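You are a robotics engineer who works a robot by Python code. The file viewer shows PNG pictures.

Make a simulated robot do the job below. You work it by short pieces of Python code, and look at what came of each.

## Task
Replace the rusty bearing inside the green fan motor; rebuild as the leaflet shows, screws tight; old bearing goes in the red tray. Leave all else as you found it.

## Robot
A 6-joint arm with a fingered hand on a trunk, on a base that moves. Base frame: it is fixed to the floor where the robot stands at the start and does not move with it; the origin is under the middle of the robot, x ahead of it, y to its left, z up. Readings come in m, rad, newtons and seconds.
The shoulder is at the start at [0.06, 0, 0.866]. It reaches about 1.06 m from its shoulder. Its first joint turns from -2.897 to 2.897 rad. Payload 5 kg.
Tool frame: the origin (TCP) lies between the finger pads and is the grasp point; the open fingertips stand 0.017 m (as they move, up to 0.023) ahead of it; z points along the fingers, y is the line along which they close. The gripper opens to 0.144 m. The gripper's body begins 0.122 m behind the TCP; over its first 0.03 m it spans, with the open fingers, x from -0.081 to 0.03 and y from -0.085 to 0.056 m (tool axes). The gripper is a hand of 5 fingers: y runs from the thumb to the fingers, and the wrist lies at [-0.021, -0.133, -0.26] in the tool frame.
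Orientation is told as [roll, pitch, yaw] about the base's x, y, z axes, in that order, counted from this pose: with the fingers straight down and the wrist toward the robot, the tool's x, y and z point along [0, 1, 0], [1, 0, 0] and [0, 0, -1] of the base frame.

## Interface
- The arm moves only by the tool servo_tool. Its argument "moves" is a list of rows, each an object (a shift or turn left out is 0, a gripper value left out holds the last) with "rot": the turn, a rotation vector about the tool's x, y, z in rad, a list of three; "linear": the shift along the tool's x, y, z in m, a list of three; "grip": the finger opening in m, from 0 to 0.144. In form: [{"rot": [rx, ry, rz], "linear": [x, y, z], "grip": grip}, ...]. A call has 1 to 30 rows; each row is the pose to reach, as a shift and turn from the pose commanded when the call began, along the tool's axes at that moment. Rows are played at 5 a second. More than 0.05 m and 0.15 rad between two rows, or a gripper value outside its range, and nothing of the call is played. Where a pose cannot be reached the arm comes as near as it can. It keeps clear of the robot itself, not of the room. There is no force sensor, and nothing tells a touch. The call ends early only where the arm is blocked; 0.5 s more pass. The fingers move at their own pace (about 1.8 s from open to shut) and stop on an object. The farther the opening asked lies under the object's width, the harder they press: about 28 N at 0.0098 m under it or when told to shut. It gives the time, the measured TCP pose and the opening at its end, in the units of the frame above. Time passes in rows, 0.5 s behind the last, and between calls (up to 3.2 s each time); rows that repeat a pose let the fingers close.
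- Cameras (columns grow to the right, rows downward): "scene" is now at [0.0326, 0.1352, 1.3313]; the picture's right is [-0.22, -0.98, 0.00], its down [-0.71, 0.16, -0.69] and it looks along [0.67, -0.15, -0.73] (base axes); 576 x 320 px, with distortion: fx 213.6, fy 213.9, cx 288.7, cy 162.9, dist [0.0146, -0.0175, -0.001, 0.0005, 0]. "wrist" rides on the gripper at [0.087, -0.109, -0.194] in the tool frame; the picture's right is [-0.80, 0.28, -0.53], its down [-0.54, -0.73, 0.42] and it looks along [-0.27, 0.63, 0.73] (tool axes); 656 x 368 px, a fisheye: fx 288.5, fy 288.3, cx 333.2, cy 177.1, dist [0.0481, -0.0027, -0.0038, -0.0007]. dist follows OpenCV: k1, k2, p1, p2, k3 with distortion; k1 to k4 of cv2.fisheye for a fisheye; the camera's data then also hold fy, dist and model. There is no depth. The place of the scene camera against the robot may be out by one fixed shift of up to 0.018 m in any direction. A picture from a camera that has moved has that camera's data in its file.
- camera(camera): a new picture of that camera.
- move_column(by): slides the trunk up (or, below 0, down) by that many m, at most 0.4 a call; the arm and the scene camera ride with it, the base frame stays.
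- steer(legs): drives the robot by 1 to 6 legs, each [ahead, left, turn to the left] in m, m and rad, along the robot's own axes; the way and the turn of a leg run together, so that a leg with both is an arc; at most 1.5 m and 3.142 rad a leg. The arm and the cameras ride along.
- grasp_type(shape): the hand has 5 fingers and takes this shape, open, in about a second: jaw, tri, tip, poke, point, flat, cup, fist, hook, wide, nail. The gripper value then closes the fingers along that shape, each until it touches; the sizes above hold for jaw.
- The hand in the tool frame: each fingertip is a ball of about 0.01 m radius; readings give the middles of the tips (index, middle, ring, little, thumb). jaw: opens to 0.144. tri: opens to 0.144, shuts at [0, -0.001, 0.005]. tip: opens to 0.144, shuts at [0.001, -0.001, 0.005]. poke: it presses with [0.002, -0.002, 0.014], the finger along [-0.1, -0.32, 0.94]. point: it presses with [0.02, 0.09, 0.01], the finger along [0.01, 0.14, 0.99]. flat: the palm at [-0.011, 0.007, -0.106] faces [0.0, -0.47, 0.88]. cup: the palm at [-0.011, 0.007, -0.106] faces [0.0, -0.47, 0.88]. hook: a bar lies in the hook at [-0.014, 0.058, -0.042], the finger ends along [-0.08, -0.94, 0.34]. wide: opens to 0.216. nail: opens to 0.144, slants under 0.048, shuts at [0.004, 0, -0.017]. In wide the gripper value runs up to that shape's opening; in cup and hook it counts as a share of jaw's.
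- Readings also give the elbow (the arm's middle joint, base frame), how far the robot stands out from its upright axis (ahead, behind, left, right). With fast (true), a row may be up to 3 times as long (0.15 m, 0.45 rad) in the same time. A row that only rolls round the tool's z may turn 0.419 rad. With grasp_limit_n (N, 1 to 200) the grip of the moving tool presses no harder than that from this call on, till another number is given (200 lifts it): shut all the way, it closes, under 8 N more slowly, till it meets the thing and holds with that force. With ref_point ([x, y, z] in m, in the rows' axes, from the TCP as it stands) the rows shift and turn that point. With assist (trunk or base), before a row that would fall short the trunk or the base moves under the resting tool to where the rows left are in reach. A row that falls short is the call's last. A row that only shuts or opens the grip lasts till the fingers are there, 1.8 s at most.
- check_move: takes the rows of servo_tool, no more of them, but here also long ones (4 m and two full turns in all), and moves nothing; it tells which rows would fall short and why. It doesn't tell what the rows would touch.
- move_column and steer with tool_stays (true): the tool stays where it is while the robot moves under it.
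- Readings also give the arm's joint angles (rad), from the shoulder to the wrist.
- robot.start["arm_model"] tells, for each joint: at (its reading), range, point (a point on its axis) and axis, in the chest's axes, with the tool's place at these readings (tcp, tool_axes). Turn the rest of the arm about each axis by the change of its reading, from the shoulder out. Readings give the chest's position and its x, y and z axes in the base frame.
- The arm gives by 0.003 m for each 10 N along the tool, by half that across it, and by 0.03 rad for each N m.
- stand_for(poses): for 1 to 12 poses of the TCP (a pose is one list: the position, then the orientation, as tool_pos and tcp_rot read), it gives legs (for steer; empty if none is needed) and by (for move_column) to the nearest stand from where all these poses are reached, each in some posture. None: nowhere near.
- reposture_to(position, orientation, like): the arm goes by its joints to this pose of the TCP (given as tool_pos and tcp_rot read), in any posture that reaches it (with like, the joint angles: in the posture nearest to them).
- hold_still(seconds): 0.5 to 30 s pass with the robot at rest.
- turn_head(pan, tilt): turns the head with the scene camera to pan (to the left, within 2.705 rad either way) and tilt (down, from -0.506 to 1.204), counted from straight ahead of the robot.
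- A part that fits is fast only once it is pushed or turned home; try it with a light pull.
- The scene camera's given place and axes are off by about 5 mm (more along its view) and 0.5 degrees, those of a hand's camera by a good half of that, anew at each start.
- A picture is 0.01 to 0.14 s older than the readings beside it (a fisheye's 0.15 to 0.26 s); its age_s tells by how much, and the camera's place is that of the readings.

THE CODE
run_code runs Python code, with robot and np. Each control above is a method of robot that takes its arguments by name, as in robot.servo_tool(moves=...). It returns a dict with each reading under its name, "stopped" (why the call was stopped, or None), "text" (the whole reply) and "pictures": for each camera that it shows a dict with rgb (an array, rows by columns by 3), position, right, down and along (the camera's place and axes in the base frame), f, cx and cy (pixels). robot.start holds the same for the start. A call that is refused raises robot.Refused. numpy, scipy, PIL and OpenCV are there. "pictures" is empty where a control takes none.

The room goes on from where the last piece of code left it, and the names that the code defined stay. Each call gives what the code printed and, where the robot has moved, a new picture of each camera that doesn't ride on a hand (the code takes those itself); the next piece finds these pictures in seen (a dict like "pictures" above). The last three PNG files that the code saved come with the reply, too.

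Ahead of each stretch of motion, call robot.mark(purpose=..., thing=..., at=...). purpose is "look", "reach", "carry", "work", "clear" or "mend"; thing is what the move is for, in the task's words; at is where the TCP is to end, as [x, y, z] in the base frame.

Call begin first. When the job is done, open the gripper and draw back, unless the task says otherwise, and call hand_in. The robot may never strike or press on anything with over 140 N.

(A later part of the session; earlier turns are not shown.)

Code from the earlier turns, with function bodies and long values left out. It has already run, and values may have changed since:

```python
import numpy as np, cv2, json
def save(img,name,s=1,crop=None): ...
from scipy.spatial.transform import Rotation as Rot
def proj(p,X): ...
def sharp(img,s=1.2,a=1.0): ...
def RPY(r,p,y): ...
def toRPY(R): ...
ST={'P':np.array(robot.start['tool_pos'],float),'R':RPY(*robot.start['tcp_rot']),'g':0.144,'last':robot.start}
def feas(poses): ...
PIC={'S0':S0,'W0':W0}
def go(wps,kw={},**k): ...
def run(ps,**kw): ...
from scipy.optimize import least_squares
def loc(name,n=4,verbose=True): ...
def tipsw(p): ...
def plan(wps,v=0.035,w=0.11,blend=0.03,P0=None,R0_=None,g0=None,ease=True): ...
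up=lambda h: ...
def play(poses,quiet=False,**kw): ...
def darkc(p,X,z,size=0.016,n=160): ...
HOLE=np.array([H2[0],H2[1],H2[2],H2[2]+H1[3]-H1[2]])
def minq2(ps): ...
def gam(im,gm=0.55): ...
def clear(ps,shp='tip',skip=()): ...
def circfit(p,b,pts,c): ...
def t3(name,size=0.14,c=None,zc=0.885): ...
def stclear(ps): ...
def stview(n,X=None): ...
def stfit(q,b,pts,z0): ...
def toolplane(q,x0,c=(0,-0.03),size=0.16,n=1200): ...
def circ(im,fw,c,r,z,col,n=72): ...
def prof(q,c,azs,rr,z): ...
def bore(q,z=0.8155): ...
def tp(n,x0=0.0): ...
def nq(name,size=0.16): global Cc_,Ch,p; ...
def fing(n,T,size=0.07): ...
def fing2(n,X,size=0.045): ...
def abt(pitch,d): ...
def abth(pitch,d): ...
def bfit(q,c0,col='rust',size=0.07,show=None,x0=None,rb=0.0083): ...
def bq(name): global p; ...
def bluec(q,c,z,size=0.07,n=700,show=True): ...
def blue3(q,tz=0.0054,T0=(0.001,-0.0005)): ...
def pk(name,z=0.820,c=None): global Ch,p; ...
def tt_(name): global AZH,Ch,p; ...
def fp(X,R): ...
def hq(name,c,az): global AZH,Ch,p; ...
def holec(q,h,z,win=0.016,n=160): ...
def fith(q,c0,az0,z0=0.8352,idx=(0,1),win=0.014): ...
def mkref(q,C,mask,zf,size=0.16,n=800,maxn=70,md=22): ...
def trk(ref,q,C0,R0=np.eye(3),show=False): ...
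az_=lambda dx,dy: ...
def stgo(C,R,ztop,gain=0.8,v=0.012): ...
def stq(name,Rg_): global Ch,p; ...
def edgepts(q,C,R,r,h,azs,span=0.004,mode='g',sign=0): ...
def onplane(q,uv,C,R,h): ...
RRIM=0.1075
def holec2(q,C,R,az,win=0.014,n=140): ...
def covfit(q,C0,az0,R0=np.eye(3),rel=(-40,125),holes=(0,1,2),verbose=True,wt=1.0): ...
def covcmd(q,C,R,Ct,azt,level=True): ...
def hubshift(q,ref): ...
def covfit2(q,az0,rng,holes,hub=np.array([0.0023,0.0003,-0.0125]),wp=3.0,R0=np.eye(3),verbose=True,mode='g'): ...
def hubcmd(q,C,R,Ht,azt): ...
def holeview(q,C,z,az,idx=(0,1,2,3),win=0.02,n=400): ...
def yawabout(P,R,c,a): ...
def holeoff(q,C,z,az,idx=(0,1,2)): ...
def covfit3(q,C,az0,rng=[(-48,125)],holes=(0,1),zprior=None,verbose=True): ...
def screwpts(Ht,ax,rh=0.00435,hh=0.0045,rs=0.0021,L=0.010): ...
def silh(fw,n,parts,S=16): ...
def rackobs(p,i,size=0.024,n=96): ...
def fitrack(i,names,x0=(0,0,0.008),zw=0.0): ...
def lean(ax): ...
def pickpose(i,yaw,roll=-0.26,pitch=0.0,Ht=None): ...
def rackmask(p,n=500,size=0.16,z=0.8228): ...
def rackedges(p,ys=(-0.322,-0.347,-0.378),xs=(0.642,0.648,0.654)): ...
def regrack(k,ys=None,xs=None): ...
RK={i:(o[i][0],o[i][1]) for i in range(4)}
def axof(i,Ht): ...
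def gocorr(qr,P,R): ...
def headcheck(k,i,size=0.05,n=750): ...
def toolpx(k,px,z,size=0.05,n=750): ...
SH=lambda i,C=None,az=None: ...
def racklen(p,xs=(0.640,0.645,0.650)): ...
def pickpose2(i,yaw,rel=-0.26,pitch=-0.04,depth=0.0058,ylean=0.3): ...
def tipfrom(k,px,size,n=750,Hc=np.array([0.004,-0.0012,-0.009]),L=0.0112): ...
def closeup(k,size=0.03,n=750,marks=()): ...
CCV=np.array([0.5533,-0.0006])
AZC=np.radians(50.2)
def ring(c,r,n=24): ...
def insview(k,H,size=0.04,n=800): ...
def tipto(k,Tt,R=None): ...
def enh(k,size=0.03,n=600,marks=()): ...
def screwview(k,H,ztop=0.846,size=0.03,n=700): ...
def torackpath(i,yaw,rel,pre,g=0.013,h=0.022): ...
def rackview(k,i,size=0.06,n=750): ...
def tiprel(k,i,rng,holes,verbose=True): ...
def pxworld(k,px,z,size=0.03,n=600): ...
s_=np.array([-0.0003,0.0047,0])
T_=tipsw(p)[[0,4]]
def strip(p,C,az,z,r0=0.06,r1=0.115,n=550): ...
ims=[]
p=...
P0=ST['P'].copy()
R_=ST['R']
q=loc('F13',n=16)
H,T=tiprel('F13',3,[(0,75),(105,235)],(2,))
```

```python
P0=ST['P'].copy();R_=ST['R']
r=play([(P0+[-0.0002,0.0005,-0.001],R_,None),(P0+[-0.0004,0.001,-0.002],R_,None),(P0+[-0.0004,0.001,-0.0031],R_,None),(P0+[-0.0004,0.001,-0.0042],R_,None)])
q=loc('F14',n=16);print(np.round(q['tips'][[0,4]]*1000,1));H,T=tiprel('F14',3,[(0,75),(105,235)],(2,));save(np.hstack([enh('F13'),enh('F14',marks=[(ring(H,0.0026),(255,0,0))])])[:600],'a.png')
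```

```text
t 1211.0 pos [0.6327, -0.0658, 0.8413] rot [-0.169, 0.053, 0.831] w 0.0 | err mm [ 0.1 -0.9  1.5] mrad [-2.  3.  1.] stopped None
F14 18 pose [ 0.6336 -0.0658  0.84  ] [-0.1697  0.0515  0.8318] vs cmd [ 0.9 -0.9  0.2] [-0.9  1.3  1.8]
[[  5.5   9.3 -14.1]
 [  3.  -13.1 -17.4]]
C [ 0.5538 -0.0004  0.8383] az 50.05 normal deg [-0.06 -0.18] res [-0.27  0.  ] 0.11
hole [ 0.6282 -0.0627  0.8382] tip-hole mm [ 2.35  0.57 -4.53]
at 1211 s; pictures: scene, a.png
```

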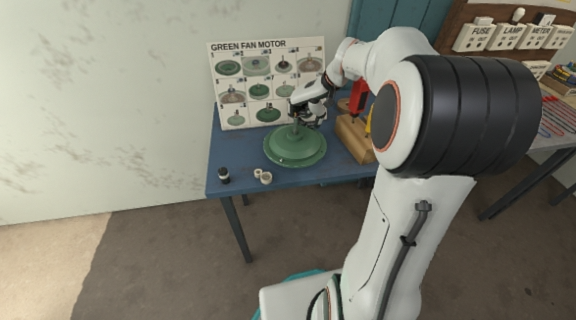

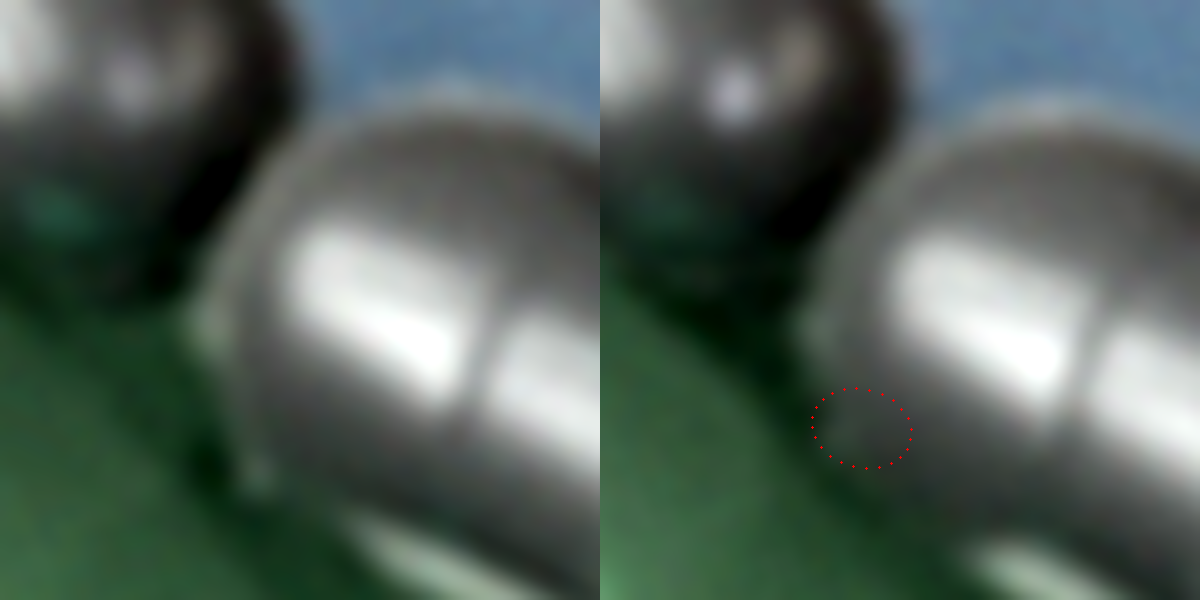

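```python
P0=ST['P'].copy();R_=ST['R']
robot.mark(purpose='clear',thing='screw (in the top cover)',at=[float(v) for v in P0+up(0.03)])
r=play([(P0+up(-0.0005),R_,0.006),(P0+up(0.0),R_,0.012),(P0+up(0.004),R_,0.013),(P0+up(0.012),R_,0.013),(P0+up(0.022),R_,0.013),(P0+up(0.028),R_,0.013)])
q=loc('F15',n=8);H,T=tiprel('F15',3,[(0,75),(105,235)],(2,))
save(np.hstack([screwview('F15',H,0.847),screwview('F15',SH(1,CCV,AZC),0.847)]),'a.png');save(gam(q['rgb'],0.7),'b.png',2)
```

```text
t 1213.4 pos [0.6325, -0.0647, 0.8666] rot [-0.171, 0.052, 0.83] w 0.0111 | err mm [-0.1  0.2 -1.2] mrad [-2.  1.  0.] stopped None
F15 21 pose [ 0.6322 -0.0654  0.8647] [-0.1709  0.0525  0.8314] vs cmd [-0.4 -0.5 -3.1] [-2.4  1.1  1.5]
C [ 0.5537 -0.0004  0.8388] az 50.07 normal deg [ 0.16 -0.12] res [-0.16 -0.  ] 0.097
hole [ 0.6281 -0.0626  0.8384] tip-hole mm [ 1.16  0.93 20.04]
at 1213 s; pictures: scene, a.png, b.png
```

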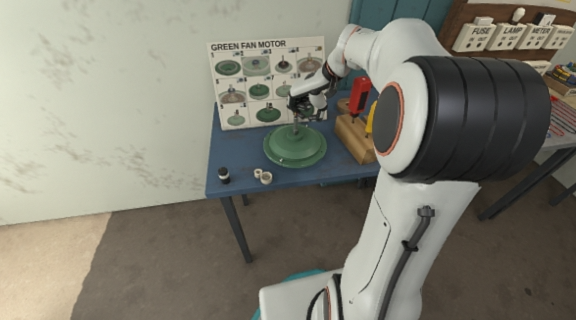

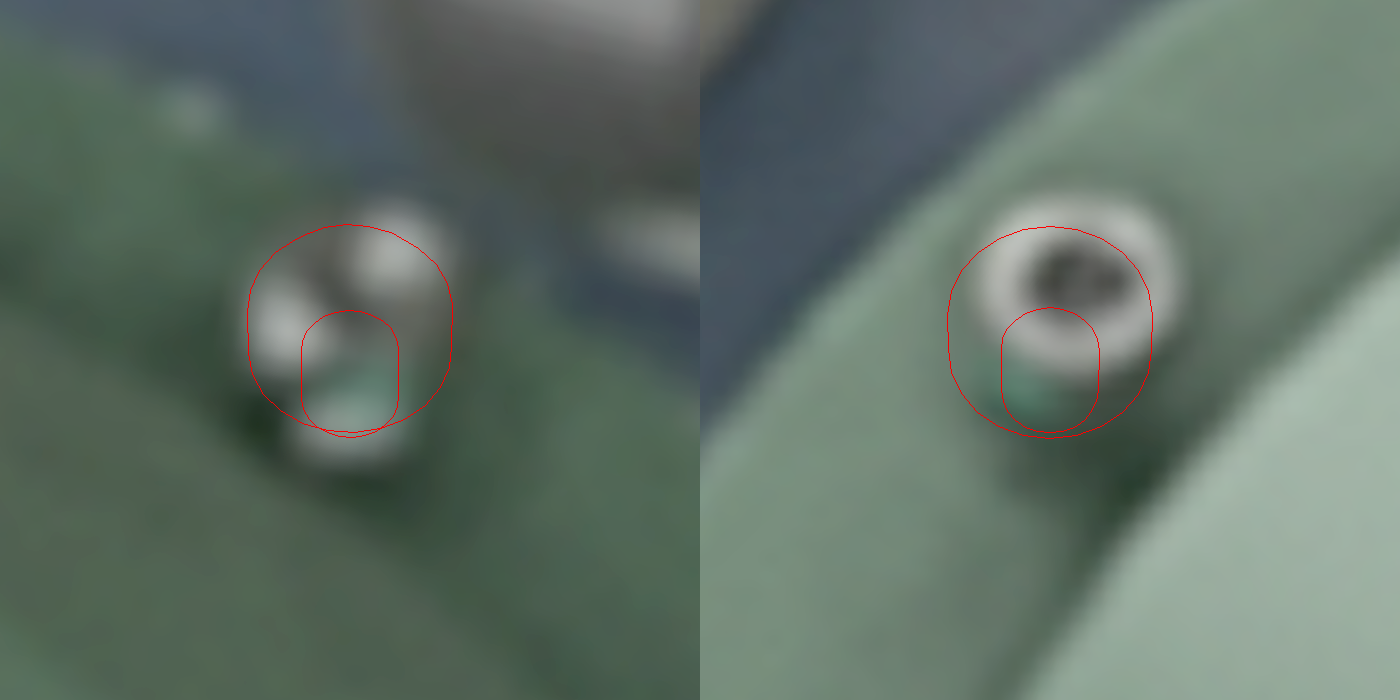

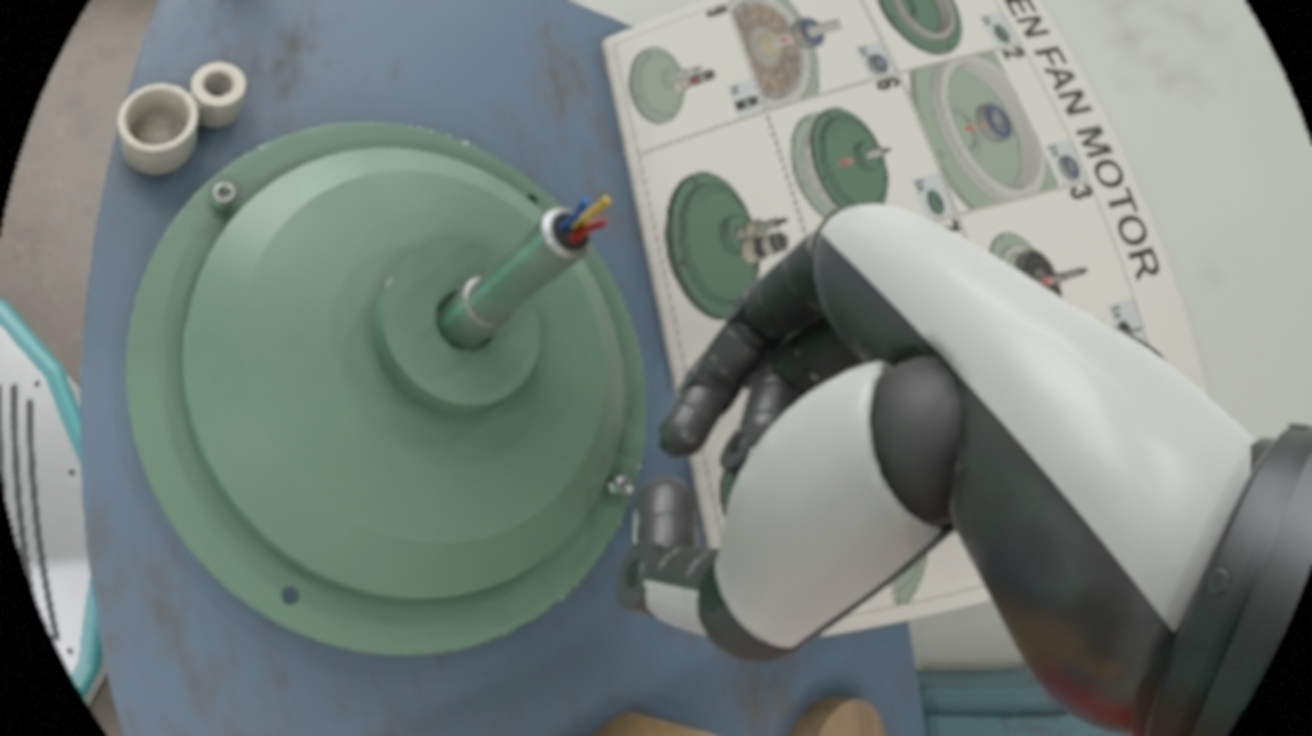

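```python
def torackpath2(i,yaw,rel,pre,g=0.013,h=0.022,depth=0.0042):
    Pp,Rp=pickpose2(i,yaw,rel=rel,depth=depth)
    wps=pre+[((0.668,min(Pp[1],-0.35),0.94),Rp,g),(Pp+up(h),Rp,g,0.025)]
    ps=plan(wps,v=0.042,w=0.12,blend=0.04);print(len(ps),np.round(Pp,4),np.round(toRPY(Rp),2),feas(ps)[:3],minq2(ps));clear(ps,skip=('dome','flange'));clear([(Pp,Rp,g)])
    return ps,Pp,Rp
pre=[((0.645,-0.07,0.95),RPY(-0.15,0.03,0.7),None,0.035),((0.67,-0.12,1.05),RPY(-0.05,-0.02,0.3)),((0.675,-0.28,1.05),RPY(0,-0.04,-0.25))]
ps,Pp,Rp=torackpath2(2,-0.7,-0.31,pre)
```

```text
21 [ 0.648  -0.3992  0.818 ] [-0.02 -0.04 -0.7 ] (np.float64(6.226388064072423e-06), np.float64(0.07953204599106119), np.float64(0.16140990661673904)) 0.13028785957033895
table 24 mm@20 [0, -17, 4]; red 1 mm@20 [87, -109, -200]; leaf 35 mm@0 [-21, -133, -260]
table 2 mm@0 [0, -17, 4]; red 0 mm@0 [87, -109, -200]; leaf 35 mm@0 [-21, -133, -260]
at 1213 s; pictures: none, as the robot has not moved
```

```python
for yaw in (-1.3,-1.15,-1.0,-0.85,0.3,0.5,0.7):
    Pp,Rp=pickpose2(2,yaw,rel=-0.31,depth=0.0042);print(yaw,np.round(toRPY(Rp),2),np.round(feas([(Pp,Rp,0)])[3],2),end=' ');clear([(Pp,Rp,0.013)],skip=('leaf','table'))
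for yaw in (0.3,0.47,0.6):
    Pp,Rp=pickpose2(0,yaw,rel=-0.31,depth=0.0042);print(yaw,np.round(toRPY(Rp),2),end=' ');clear([(Pp,Rp,0.013)],skip=('leaf','table'))
```

```text
-1.3 [ 0.02 -0.04 -1.3 ] [ 0.47  0.43  0.    1.47 -0.92  0.97  0.93] red -12 mm@0 [-21, -133, -260]
-1.15 [ 0.02 -0.04 -1.15] [ 0.51  0.4   0.    1.52 -0.8   0.84  0.78] red -4 mm@0 [-21, -133, -260]; yel 37 mm@0 [-21, -133, -260]
-1.0 [ 0.01 -0.04 -1.  ] [ 0.54  0.39  0.    1.54 -0.66  0.74  0.58] red 9 mm@0 [-21, -133, -260]; yel 36 mm@0 [-21, -133, -260]
-0.85 [-0.   -0.04 -0.85] [ 0.57  0.38  0.    1.55 -0.5   0.66  0.33] red 14 mm@0 [87, -109, -200]
0.3 [-0.3  -0.04  0.3 ] [ 0.72  0.45  0.    1.46  0.45  0.85 -1.74] yel 29 mm@0 [87, -109, -200]
0.5 [-0.36 -0.04  0.5 ] [ 0.75  0.46  0.    1.44  0.51  0.96 -2.04] 
0.7 [-0.43 -0.04  0.7 ] [ 0.78  0.5   0.    1.41  0.54  1.09 -2.32] 
0.3 [ 0.04 -0.04  0.3 ] yel 36 mm@0 [87, -109, -200]
0.47 [ 0.04 -0.04  0.47] 
0.6 [ 0.04 -0.04  0.6 ]
at 1213 s; pictures: none, as the robot has not moved
```

```python
pre=[((0.645,-0.07,0.95),RPY(-0.15,0.03,0.7),None,0.035),((0.67,-0.12,1.05),RPY(-0.05,-0.02,0.3)),((0.675,-0.30,1.05),RPY(0,-0.04,-0.4))]
Pp,Rp=pickpose2(2,-0.9,rel=-0.31,depth=0.0042)
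wps=pre+[((0.655,-0.405,0.95),Rp,0.013),(Pp+up(0.022),Rp,0.013,0.025)]
ps=plan(wps,v=0.042,w=0.12,blend=0.04);print(len(ps),np.round(Pp,4),feas(ps)[:3]);clear(ps,skip=('dome','flange'));clear([(Pp,Rp,0.013)])
```

```text
23 [ 0.647  -0.3985  0.8179] (np.float64(8.29831305237617e-06), np.float64(0.0788213240493172), np.float64(0.15154935507524783))
table 24 mm@22 [0, -17, 4]; red 19 mm@22 [40, -110, -210]; leaf 35 mm@0 [-21, -133, -260]
table 2 mm@0 [0, -17, 4]; red 15 mm@0 [40, -110, -210]; yel 39 mm@0 [-21, -133, -260]; leaf 35 mm@0 [-21, -133, -260]
at 1213 s; pictures: none, as the robot has not moved
```

```python
robot.mark(purpose='reach',thing='screw (in the screw rack)',at=[float(v) for v in Pp])
r=run(ps);q=loc('G1',n=8)
save(gam(q['rgb'],0.7),'b.png',2)
a,l,im,b=rackmask(q,n=800);im=gam(im,0.7).copy()
for i in range(4):
    u=((-0.378-HOLE[i][1])/0.16*800+399.5,(0.652-HOLE[i][0])/0.16*800+399.5);cv2.circle(im,(int(round(u[0])),int(round(u[1]))),2,(255,0,0),-1)
print([np.round((darkc(q,HOLE[i],0.8228)-HOLE[i])*1000,1) for i in (1,3)])
save(np.hstack([im[25:775],rackview('G1',2)]),'a.png')
```

```text
t 1218.3 pos [0.6459, -0.4, 0.8402] rot [0.005, -0.036, -0.898] w 0.0111 | err mm [-1.1 -1.5  0.3] mrad [3. 2. 2.] stopped None
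G1 1 pose [ 0.646  -0.3997  0.84  ] [ 0.004  -0.0367 -0.8997] vs cmd [-1.  -1.2  0.1] [2.2 2.5 0.2]
[array([0.3, 0.1, 0. ]), array([0. , 0.6, 0. ])]
at 1218 s; pictures: scene, b.png, a.png
```

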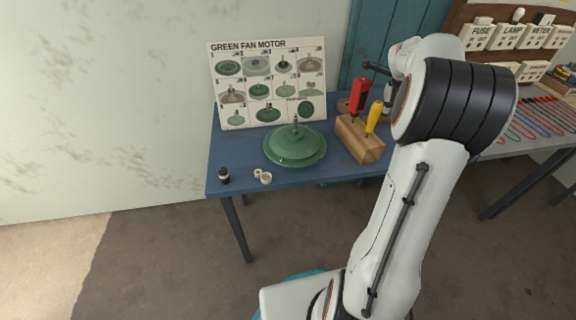

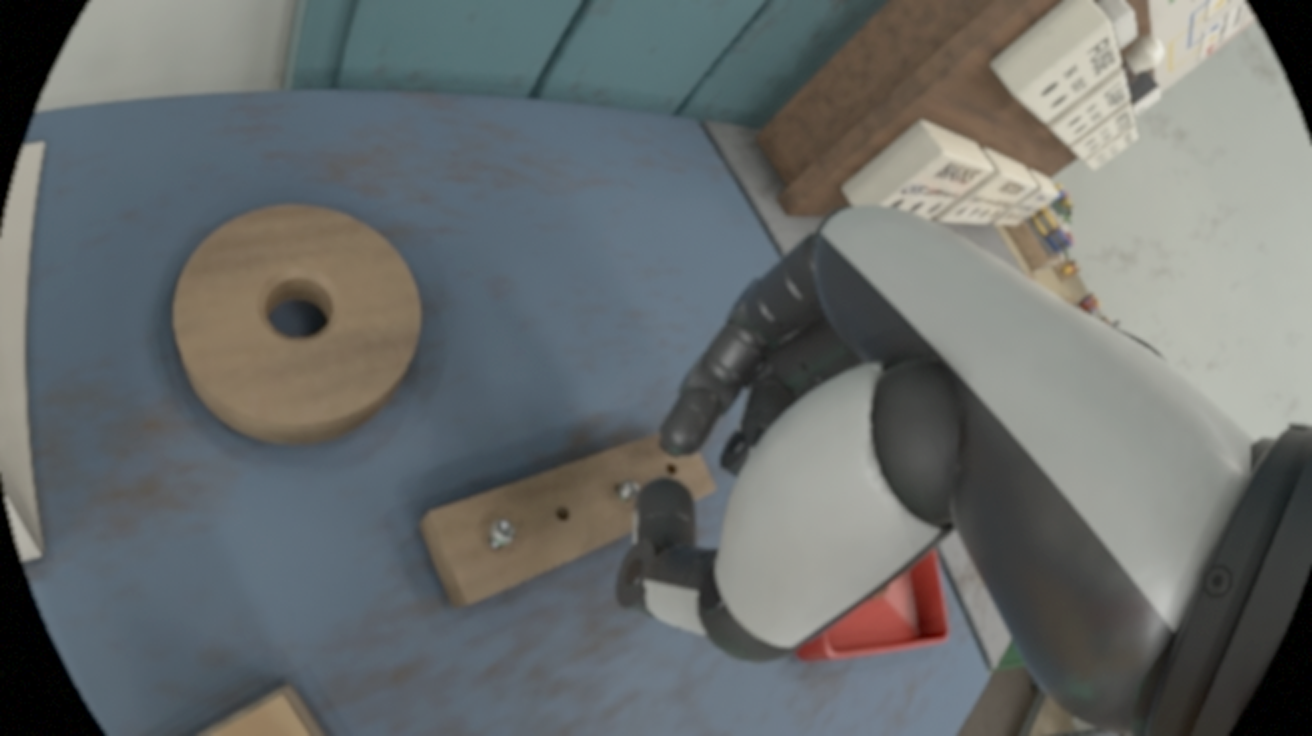

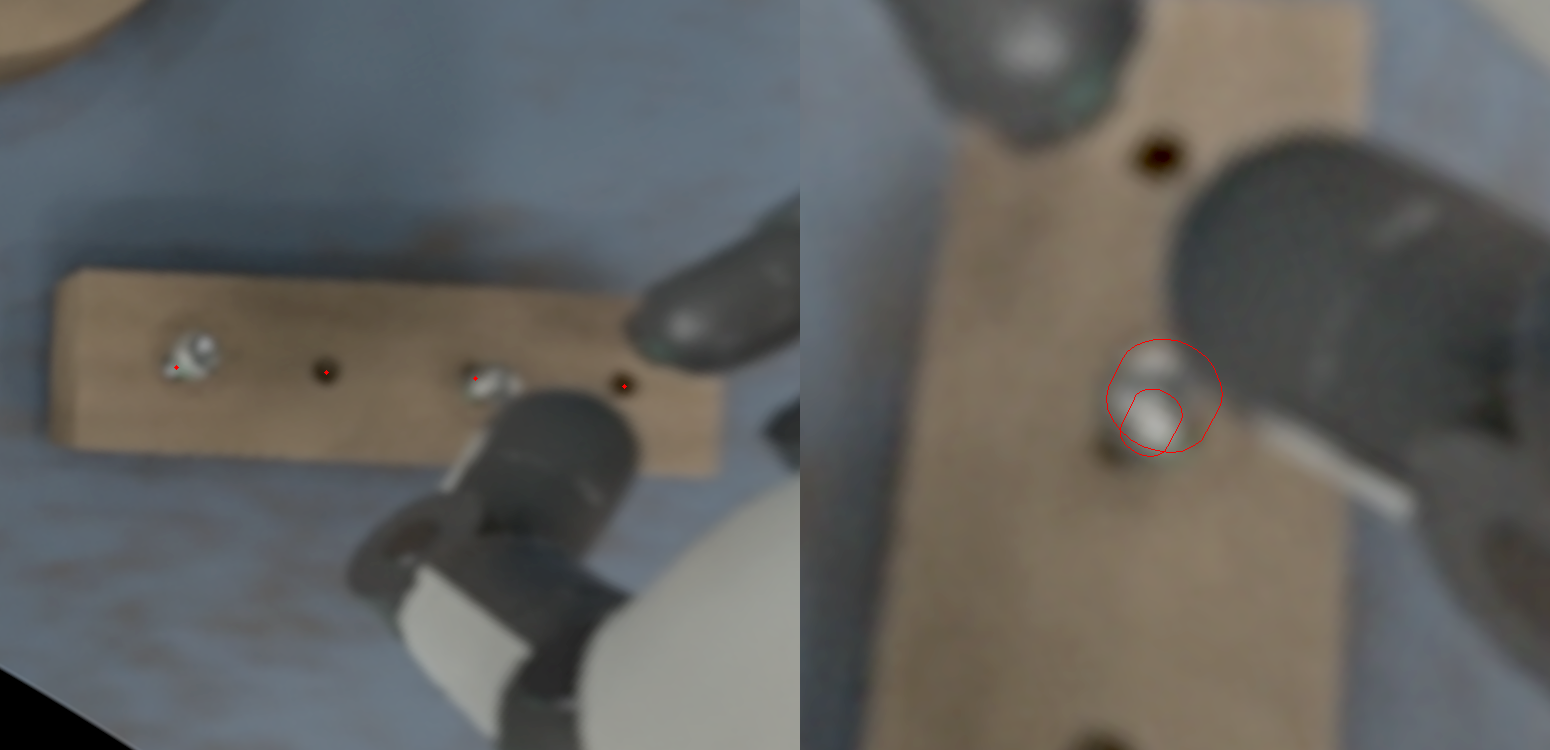

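```python
def regholes(k,idx):
    p=PIC[k];d=np.mean([darkc(p,HOLE[i],0.8228)-HOLE[i] for i in idx],0);d[2]=0
    p2=dict(p);p2['position']=np.array(p['position'])-d;p2['pose']=(p['pose'][0]-d,p['pose'][1]);p2['dreg']=d;PIC[k+'r']=p2;return d
print(regholes('G1',(1,3)))
o0=fitrack(0,['R45r','F1r','G1r']);o2=fitrack(2,['R41r','E1r','G1r'])
save(np.vstack([o0[2],o2[2]]),'a.png')
```

```text
[0.0002 0.0004 0.    ]
0 head top [ 0.6556 -0.3362  0.8323] off [ 2.  -2.9  9.5] axis [-0.17  0.24 -0.96] cost 224.6
2 head top [ 0.6468 -0.394   0.8324] off [-4.4 -0.9  9.6] axis [ 0.36  0.07 -0.93] cost 116.0
at 1218 s; pictures: a.png
```

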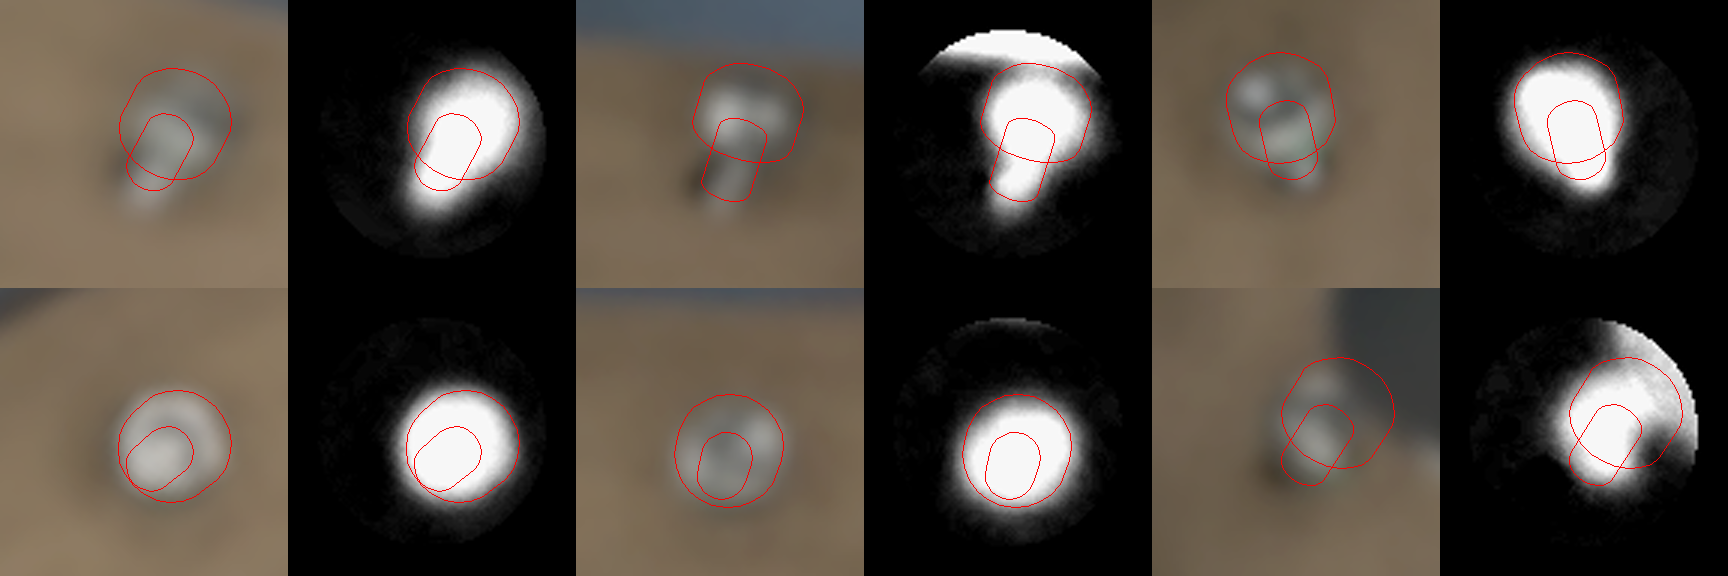

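```python
RK[2]=(np.array([0.6483,-0.3942,0.8300]),None);RK[0]=(np.array([0.6556,-0.3362,0.8318]),None)
Pp,Rp=pickpose2(2,-0.9,rel=-0.31,depth=0.0036);print(Pp,toRPY(Rp))
qr=PIC['G1r'];e=qr['cmd'][0]-qr['pose'][0];Pc=Pp+np.r_[0.7*e[:2],-0.0005]
r=go([(Pc+up(0.01),Rp,None,0.01),(Pc,Rp,None,0.006)],blend=0.004)
q=loc('G2');print(regholes('G2',(1,)),np.round(q['tips'][[0,4]]*1000,1),np.round(tipsw(q)[[0,4]],4));save(headcheck('G2r',2),'a.png')
```

```text
[ 0.6471 -0.3985  0.8169] [-0.0146 -0.04   -0.9   ]
t 1219.8 pos [0.6462, -0.3985, 0.8178] rot [-0.012, -0.036, -0.897] w 0.0116 | err mm [-1.8 -1.1  1.4] mrad [5. 0. 3.] stopped None
G2 1 pose [ 0.6473 -0.3988  0.817 ] [-0.0124 -0.0366 -0.8983] vs cmd [-0.7 -1.4  0.5] [4.  0.4 1.8]
[ 0.0014 -0.0008  0.    ] [[  3.3  17.  -16.6]
 [  3.3 -18.1 -16.3]] [[ 0.6603 -0.4094  0.8341]
 [ 0.6384 -0.382   0.8326]]
model head centre in tool [  4.8  -0.9 -11. ] axis [0.3  0.06 0.95]
at 1220 s; pictures: scene, a.png
```

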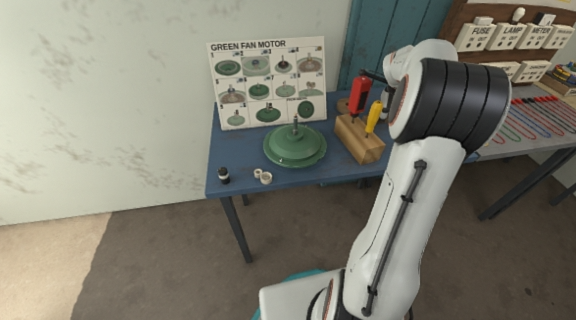

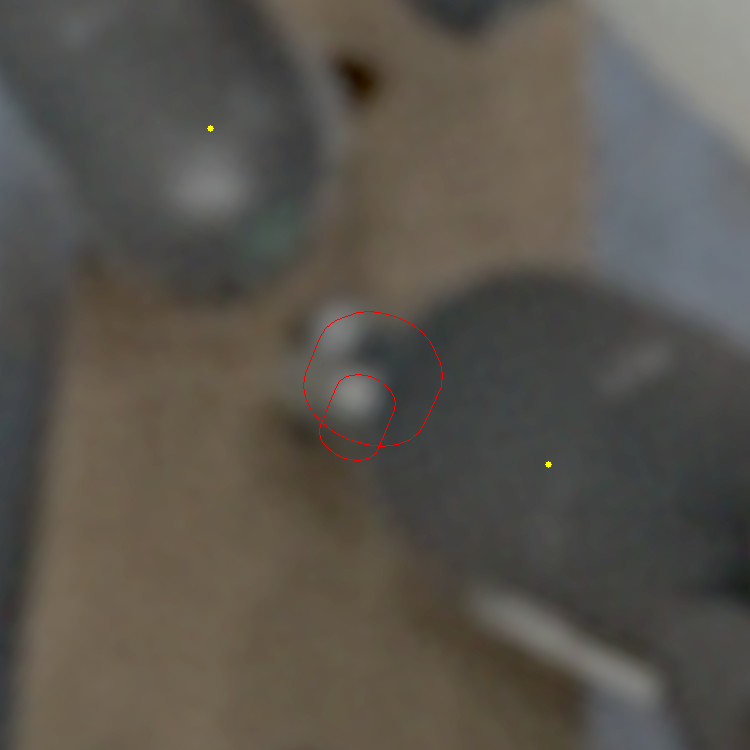

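```python
P0=ST['P']+ST['R']@np.array([0.0011,0,-0.0008])
r=play([(P0,ST['R'],0.013)]+[(P0,ST['R'],0.0)]*3,grasp_limit_n=5);ft_=np.array(r['fingertips'])[[0,4]]*1000;print(np.round(ft_,1))
if ft_[0,1]-ft_[1,1]>22:
    robot.mark(purpose='carry',thing='screw (to the top cover)',at=[float(v) for v in SH(2)])
    ax=axof(2,RK[2][0])
    r=play([(P0-ax*min(d,0.008)+up(max(d-0.008,0)),ST['R'],None) for d in (0.003,0.007,0.013,0.021,0.026)])
q=loc('G3',n=8);print(np.round(q['tips'][[0,4]]*1000,1));save(np.hstack([closeup('G3',0.07),closeup('G3',0.03)]),'a.png')
```

```text
t 1221.3 pos [0.6481, -0.395, 0.8175] rot [-0.012, -0.036, -0.897] w 0.0029 | err mm [-0.7  1.7  0.3] mrad [5. 0. 3.] stopped None
[[  4.7  11.5 -16.2]
 [  2.5 -12.8 -17.9]]
t 1222.7 pos [0.647, -0.3993, 0.8431] rot [-0.012, -0.036, -0.897] w 0.0025 | err mm [ 0.5 -1.8  0.3] mrad [5. 0. 3.] stopped None
G3 1 pose [ 0.6467 -0.3999  0.8429] [-0.0128 -0.0366 -0.8983] vs cmd [ 0.2 -2.3  0.1] [3.8 0.7 1.8]
[[  4.7  11.5 -16.2]
 [  3.  -12.3 -18.6]]
at 1223 s; pictures: scene, a.png
```

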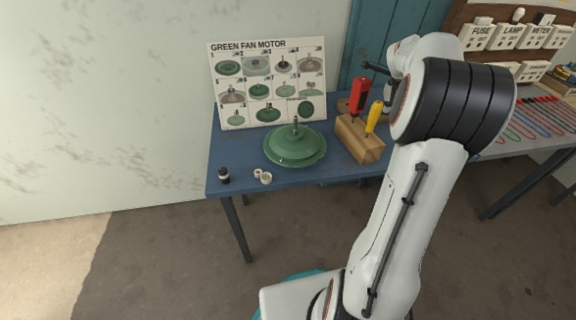

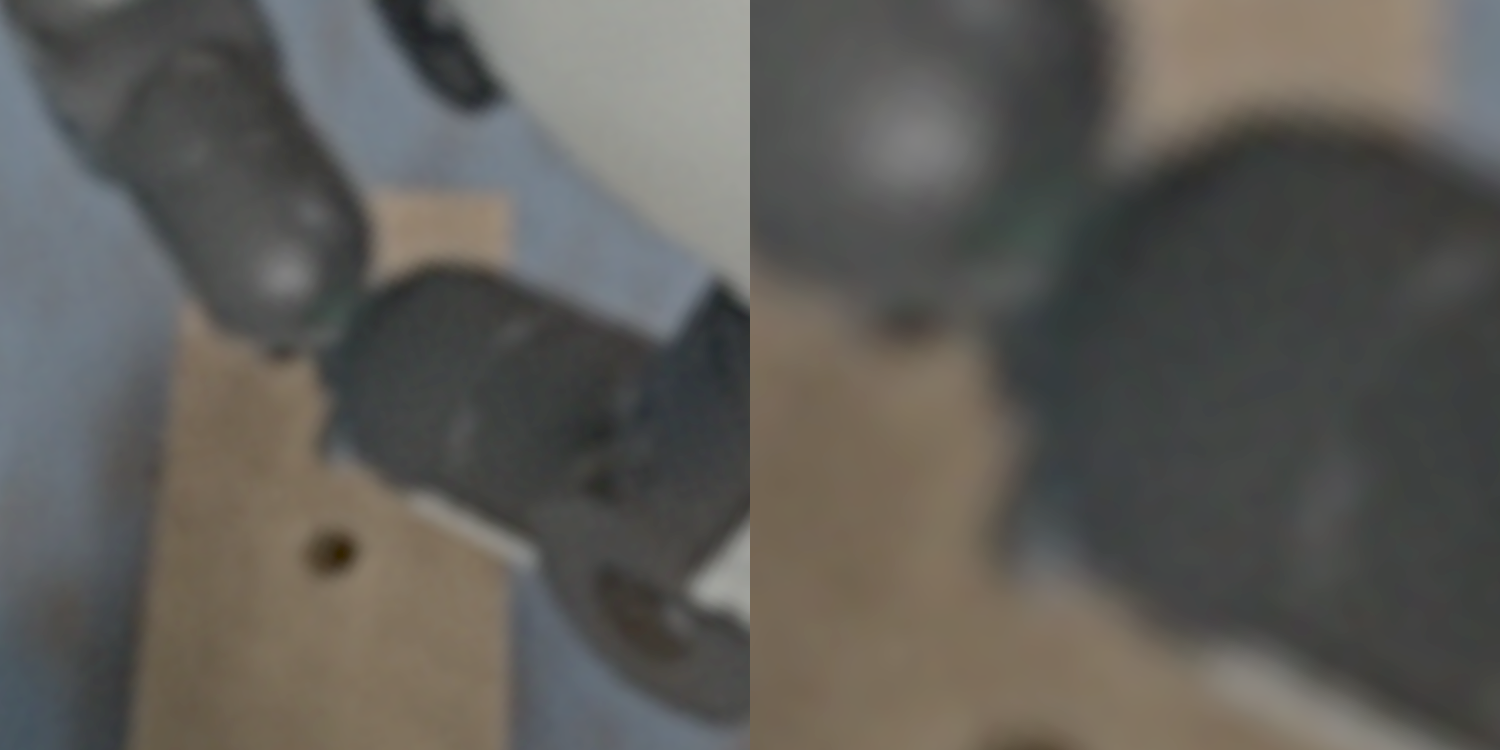

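```python
def rayat(k,px,z,size=0.03,n=750): return toolpx(k,px,z,size,n)
TS=rayat('G3',(291,556),0.0045);print(np.round(TS*1000,1))
CCV=np.array([0.5537,-0.0004]);AZC=np.radians(50.0)
Ri=RPY(-0.16,0.0,-0.70);Hh=SH(2,CCV,AZC)-up(0.001);Ph=Hh+up(0.008)-Ri@TS
wps=[((0.655,-0.405,0.95),None),((0.675,-0.31,1.06),RPY(0,-0.03,-0.7)),((0.60,-0.14,1.07),RPY(-0.08,0,-0.7)),((Ph[0]+0.005,Ph[1]-0.01,0.97),Ri),(Ph+up(0.025),Ri,None,0.03),(Ph,Ri,None,0.012)]
ps=plan(wps,v=0.04,w=0.12,blend=0.04);print(len(ps),feas(ps)[:3],minq2(ps));clear(ps,skip=('dome','flange'))
```

```text
[6.5 0.9 4.5]
23 (np.float64(8.487732071582527e-06), np.float64(0.07446975387135478), np.float64(0.14019298081973353)) -0.3051214886686449
table 37 mm@22 [0, -10, 4]; red 29 mm@9 [0, -10, 4]; leaf 35 mm@0 [-21, -133, -260]
at 1223 s; pictures: none, as the robot has not moved
```

```python
r=run(ps);q=loc('G4',n=12);print(np.round(q['tips'][[0,4]]*1000,1))
save(np.hstack([insview('G4',Hh,0.03,750),closeup('G4',0.03)]),'a.png');save(gam(q['rgb'],0.7),'b.png',2)
```

```text
t 1227.5 pos [0.4859, -0.0788, 0.8526] rot [-0.161, 0.002, -0.7] w 0.0019 | err mm [-1.1 -0.3  0.6] mrad [1. 2. 0.] stopped None
G4 5 pose [ 0.4865 -0.0793  0.8541] [-0.1611 -0.     -0.6985] vs cmd [-0.4 -0.7  2.1] [-0.8  0.7  1.5]
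[[  4.7  11.5 -16.2]
 [  3.  -12.3 -18.6]]
tip-hole mm [-0.46 -0.74 10.14]
at 1227 s; pictures: scene, a.png, b.png
```

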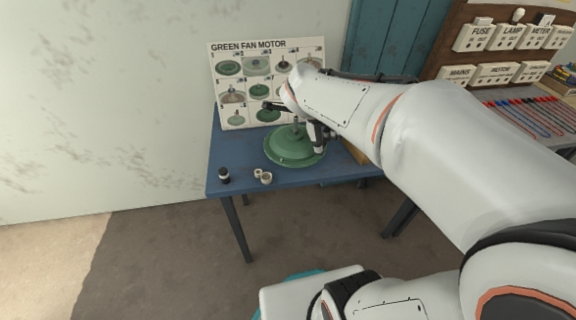

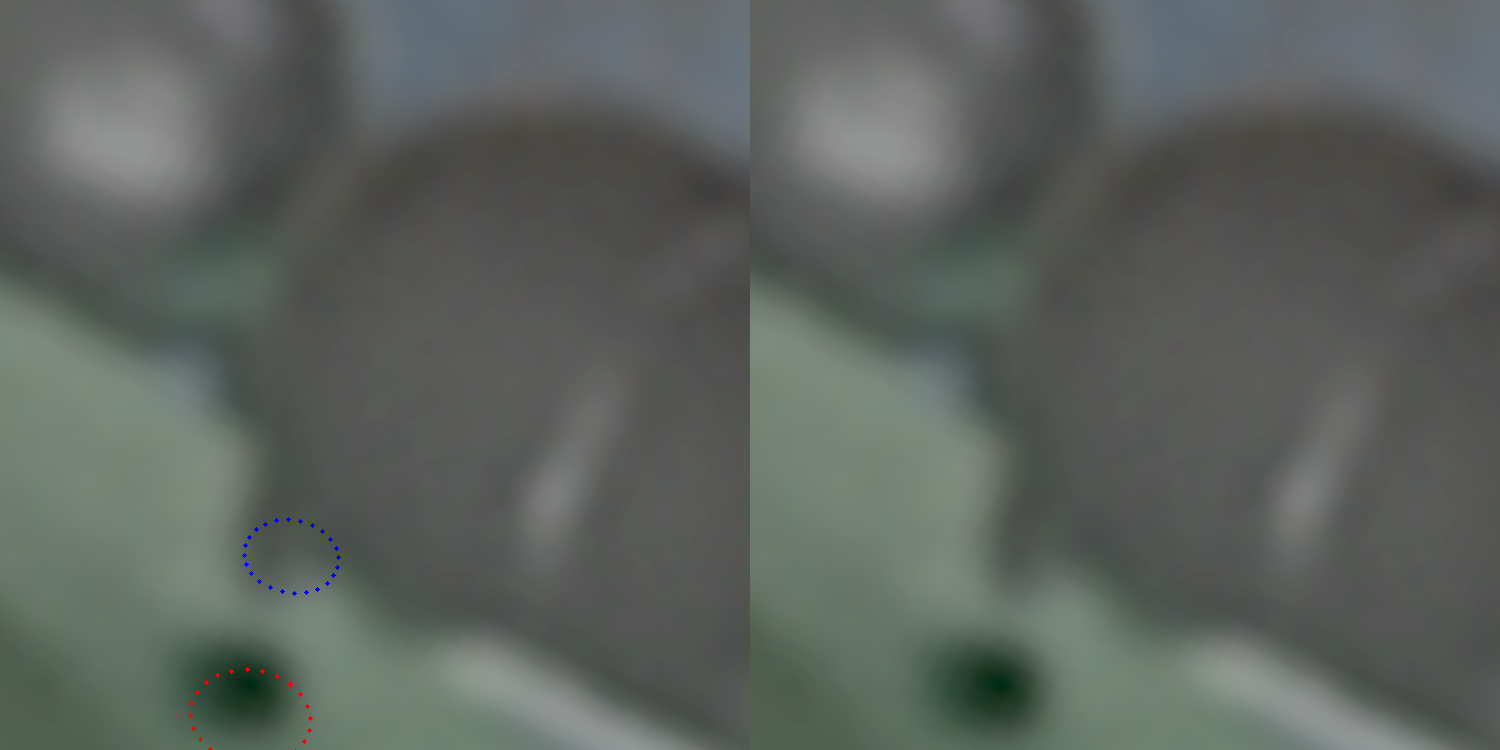

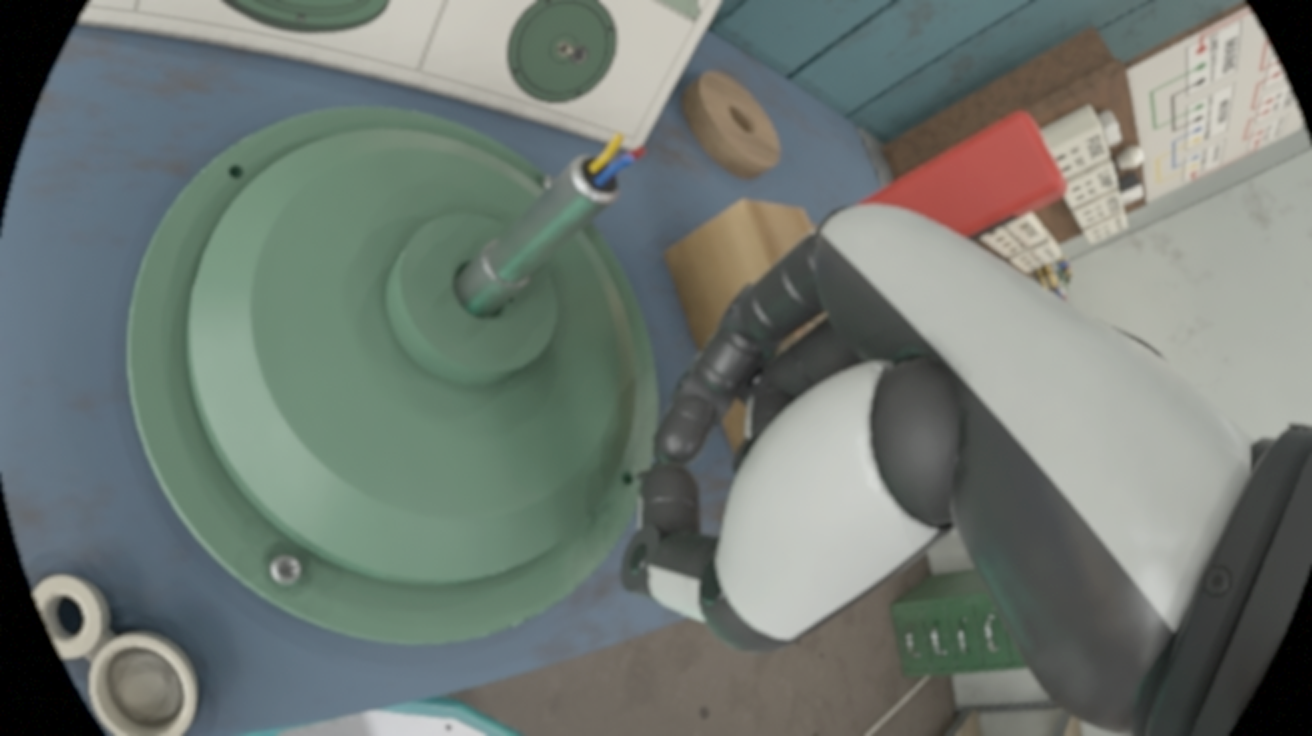

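```python
H,T=tiprel('G4',2,[(-70,105),(120,150)],(0,2))
Hd=holec(q,H,H[2],0.012);print(np.round((Hd-H)*1000,2))
q=loc('G4b',n=24,verbose=False)
save(enh('G4b',n=750,marks=[(ring(H,0.0027),(255,0,0)),(ring(T,0.002),(255,255,0))]),'a.png')
d=H-q['position'];d/=-d[2];print(d)
```

```text
C [ 0.5556 -0.0003  0.842 ] az 50.13 normal deg [2.46 1.5 ] res [ 0.36 -0.28 -4.79 -0.26] 0.612
hole [ 0.4935 -0.0747  0.8467] tip-hole mm [-2.61 -0.75  1.99]
[-2.57 -4.57  0.  ]
[ 0.067  -0.8377 -1.    ]
at 1227 s; pictures: a.png
```

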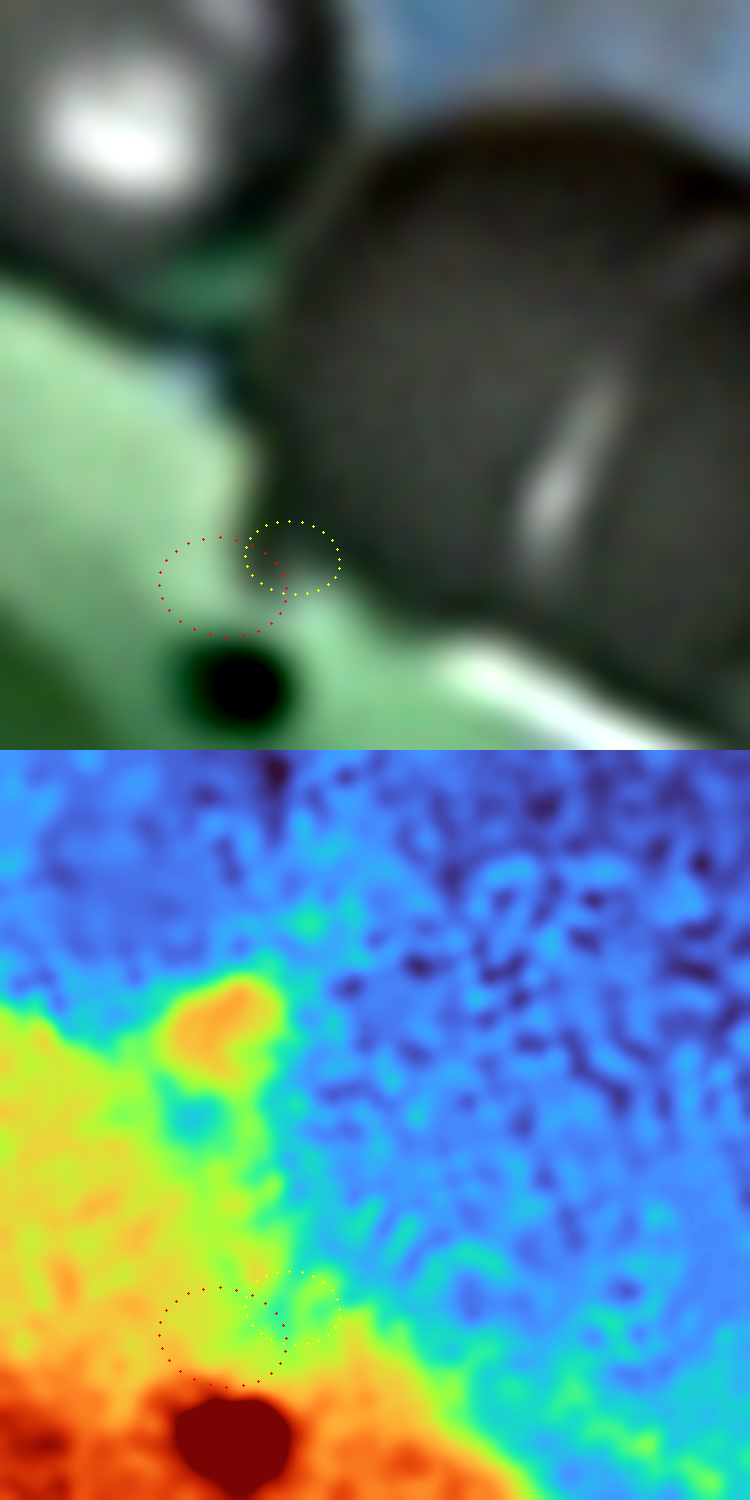

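```python
def tiprel2(k,i,rng,holes,z0=0.8392):
    p=PIC[k];C=np.array([CCV[0],CCV[1],z0]);R=Rot.from_rotvec([0,0,AZC]).as_matrix();azs=np.radians(np.concatenate([np.arange(a,b,3) for a,b in rng]))
    Hl=np.array([[0.097*np.cos(j*np.pi/2),0.097*np.sin(j*np.pi/2),0] for j in holes])
    for it in range(3):
        uv,a,st=edgepts(p,C,R,RRIM,0,azs,span=0.004 if it==0 else 0.003,mode='g',sign=-1)
        hu=np.array([proj(p,holec(p,C+R@h,(C+R@h)[2],0.012))[0] for h in Hl]).reshape(-1,2)
        def res(d):
            Rr=Rot.from_rotvec(d[3:]).as_matrix()@R;L=onplane(p,uv,C+d[:3],Rr,0);rh=(onplane(p,hu,C+d[:3],Rr,0)[:,:2]-Hl[:,:2]).ravel()*1000 if len(holes) else [(np.arctan2(Rr[1,0],Rr[0,0])-AZC)*100]
            return np.r_[Rr[:2,2]*100,(np.hypot(L[:,0],L[:,1])-RRIM)*1000*0.5,rh]
        s=least_squares(res,np.zeros(6),x_scale=[1e-3]*3+[1e-2]*3,loss='soft_l1',f_scale=0.3);C=C+s.x[:3];R=Rot.from_rotvec(s.x[3:]).as_matrix()@R
    H=C+R@np.array([0.097*np.cos(i*np.pi/2),0.097*np.sin(i*np.pi/2),0]);T=p['pose'][0]+p['pose'][1]@TS
    print('C',np.round(C,4),'az',np.degrees(np.arctan2(R[1,0],R[0,0])).round(2),'n',np.degrees(R[:2,2]).round(2),'res',np.round(s.fun[-2*len(holes):],2) if len(holes) else '',np.std(s.fun).round(2),'hole',np.round(H,4),'tip-hole',np.round((T-H)*1000,2));return H,T
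H,T=tiprel2('G4b',2,[(-70,100),(115,150)],(0,2));Hd=holec(q,H,H[2],0.012);print(np.round((Hd-H)*1000,2))
d=H-q['position'];d/=-d[2];print(d)
```

```text
C [ 0.5547 -0.0007  0.8388] az 50.05 n [0.19 0.13] res [ 0.91 -0.18 -0.74 -0.18] 0.18 hole [ 0.4924 -0.0751  0.8391] tip-hole [-1.47 -0.44  9.5 ]
[-0.34 -0.69  0.  ]
[ 0.0588 -0.8066 -1.    ]
at 1227 s; pictures: none, as the robot has not moved
```

```python
TS=rayat('G4b',(288,564),0.0045);T=q['pose'][0]+q['pose'][1]@TS;Hm=0.3*H+0.7*Hd
P1=ST['P']+(Hm-d*0.003-T);print(np.round((P1-ST['P'])*1000,1))
r=go([(P1,None,None,0.003)]);q=loc('G5',n=24,verbose=False);print(np.round(q['tips'][[0,4]]*1000,1),np.round((q['pose'][0]-ST['P'])*1000,1));H,T=tiprel2('G5',2,[(-70,100),(115,150)],(0,))
save(np.hstack([enh('G5',n=750,marks=[(ring(H,0.0027),(255,0,0)),(ring(T,0.002),(255,255,0))])[:750],enh('G5',n=750)[:750]]),'a.png')
```

```text
[ 1.   2.  -6.4]
t 1228.5 pos [0.487, -0.0765, 0.8481] rot [-0.161, 0.002, -0.7] w 0.0019 | err mm [-1.   0.   2.6] mrad [1. 2. 0.] stopped None
[[  4.7  11.5 -16.2]
 [  3.  -12.3 -18.6]] [-1.1 -0.3  1. ]
C [ 0.5543 -0.0006  0.8386] az 49.78 n [0.   0.04] res [ 0.88 -0.  ] 0.13 hole [ 0.4917 -0.0746  0.8386] tip-hole [-0.45  2.01  2.41]
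at 1229 s; pictures: scene, a.png
```

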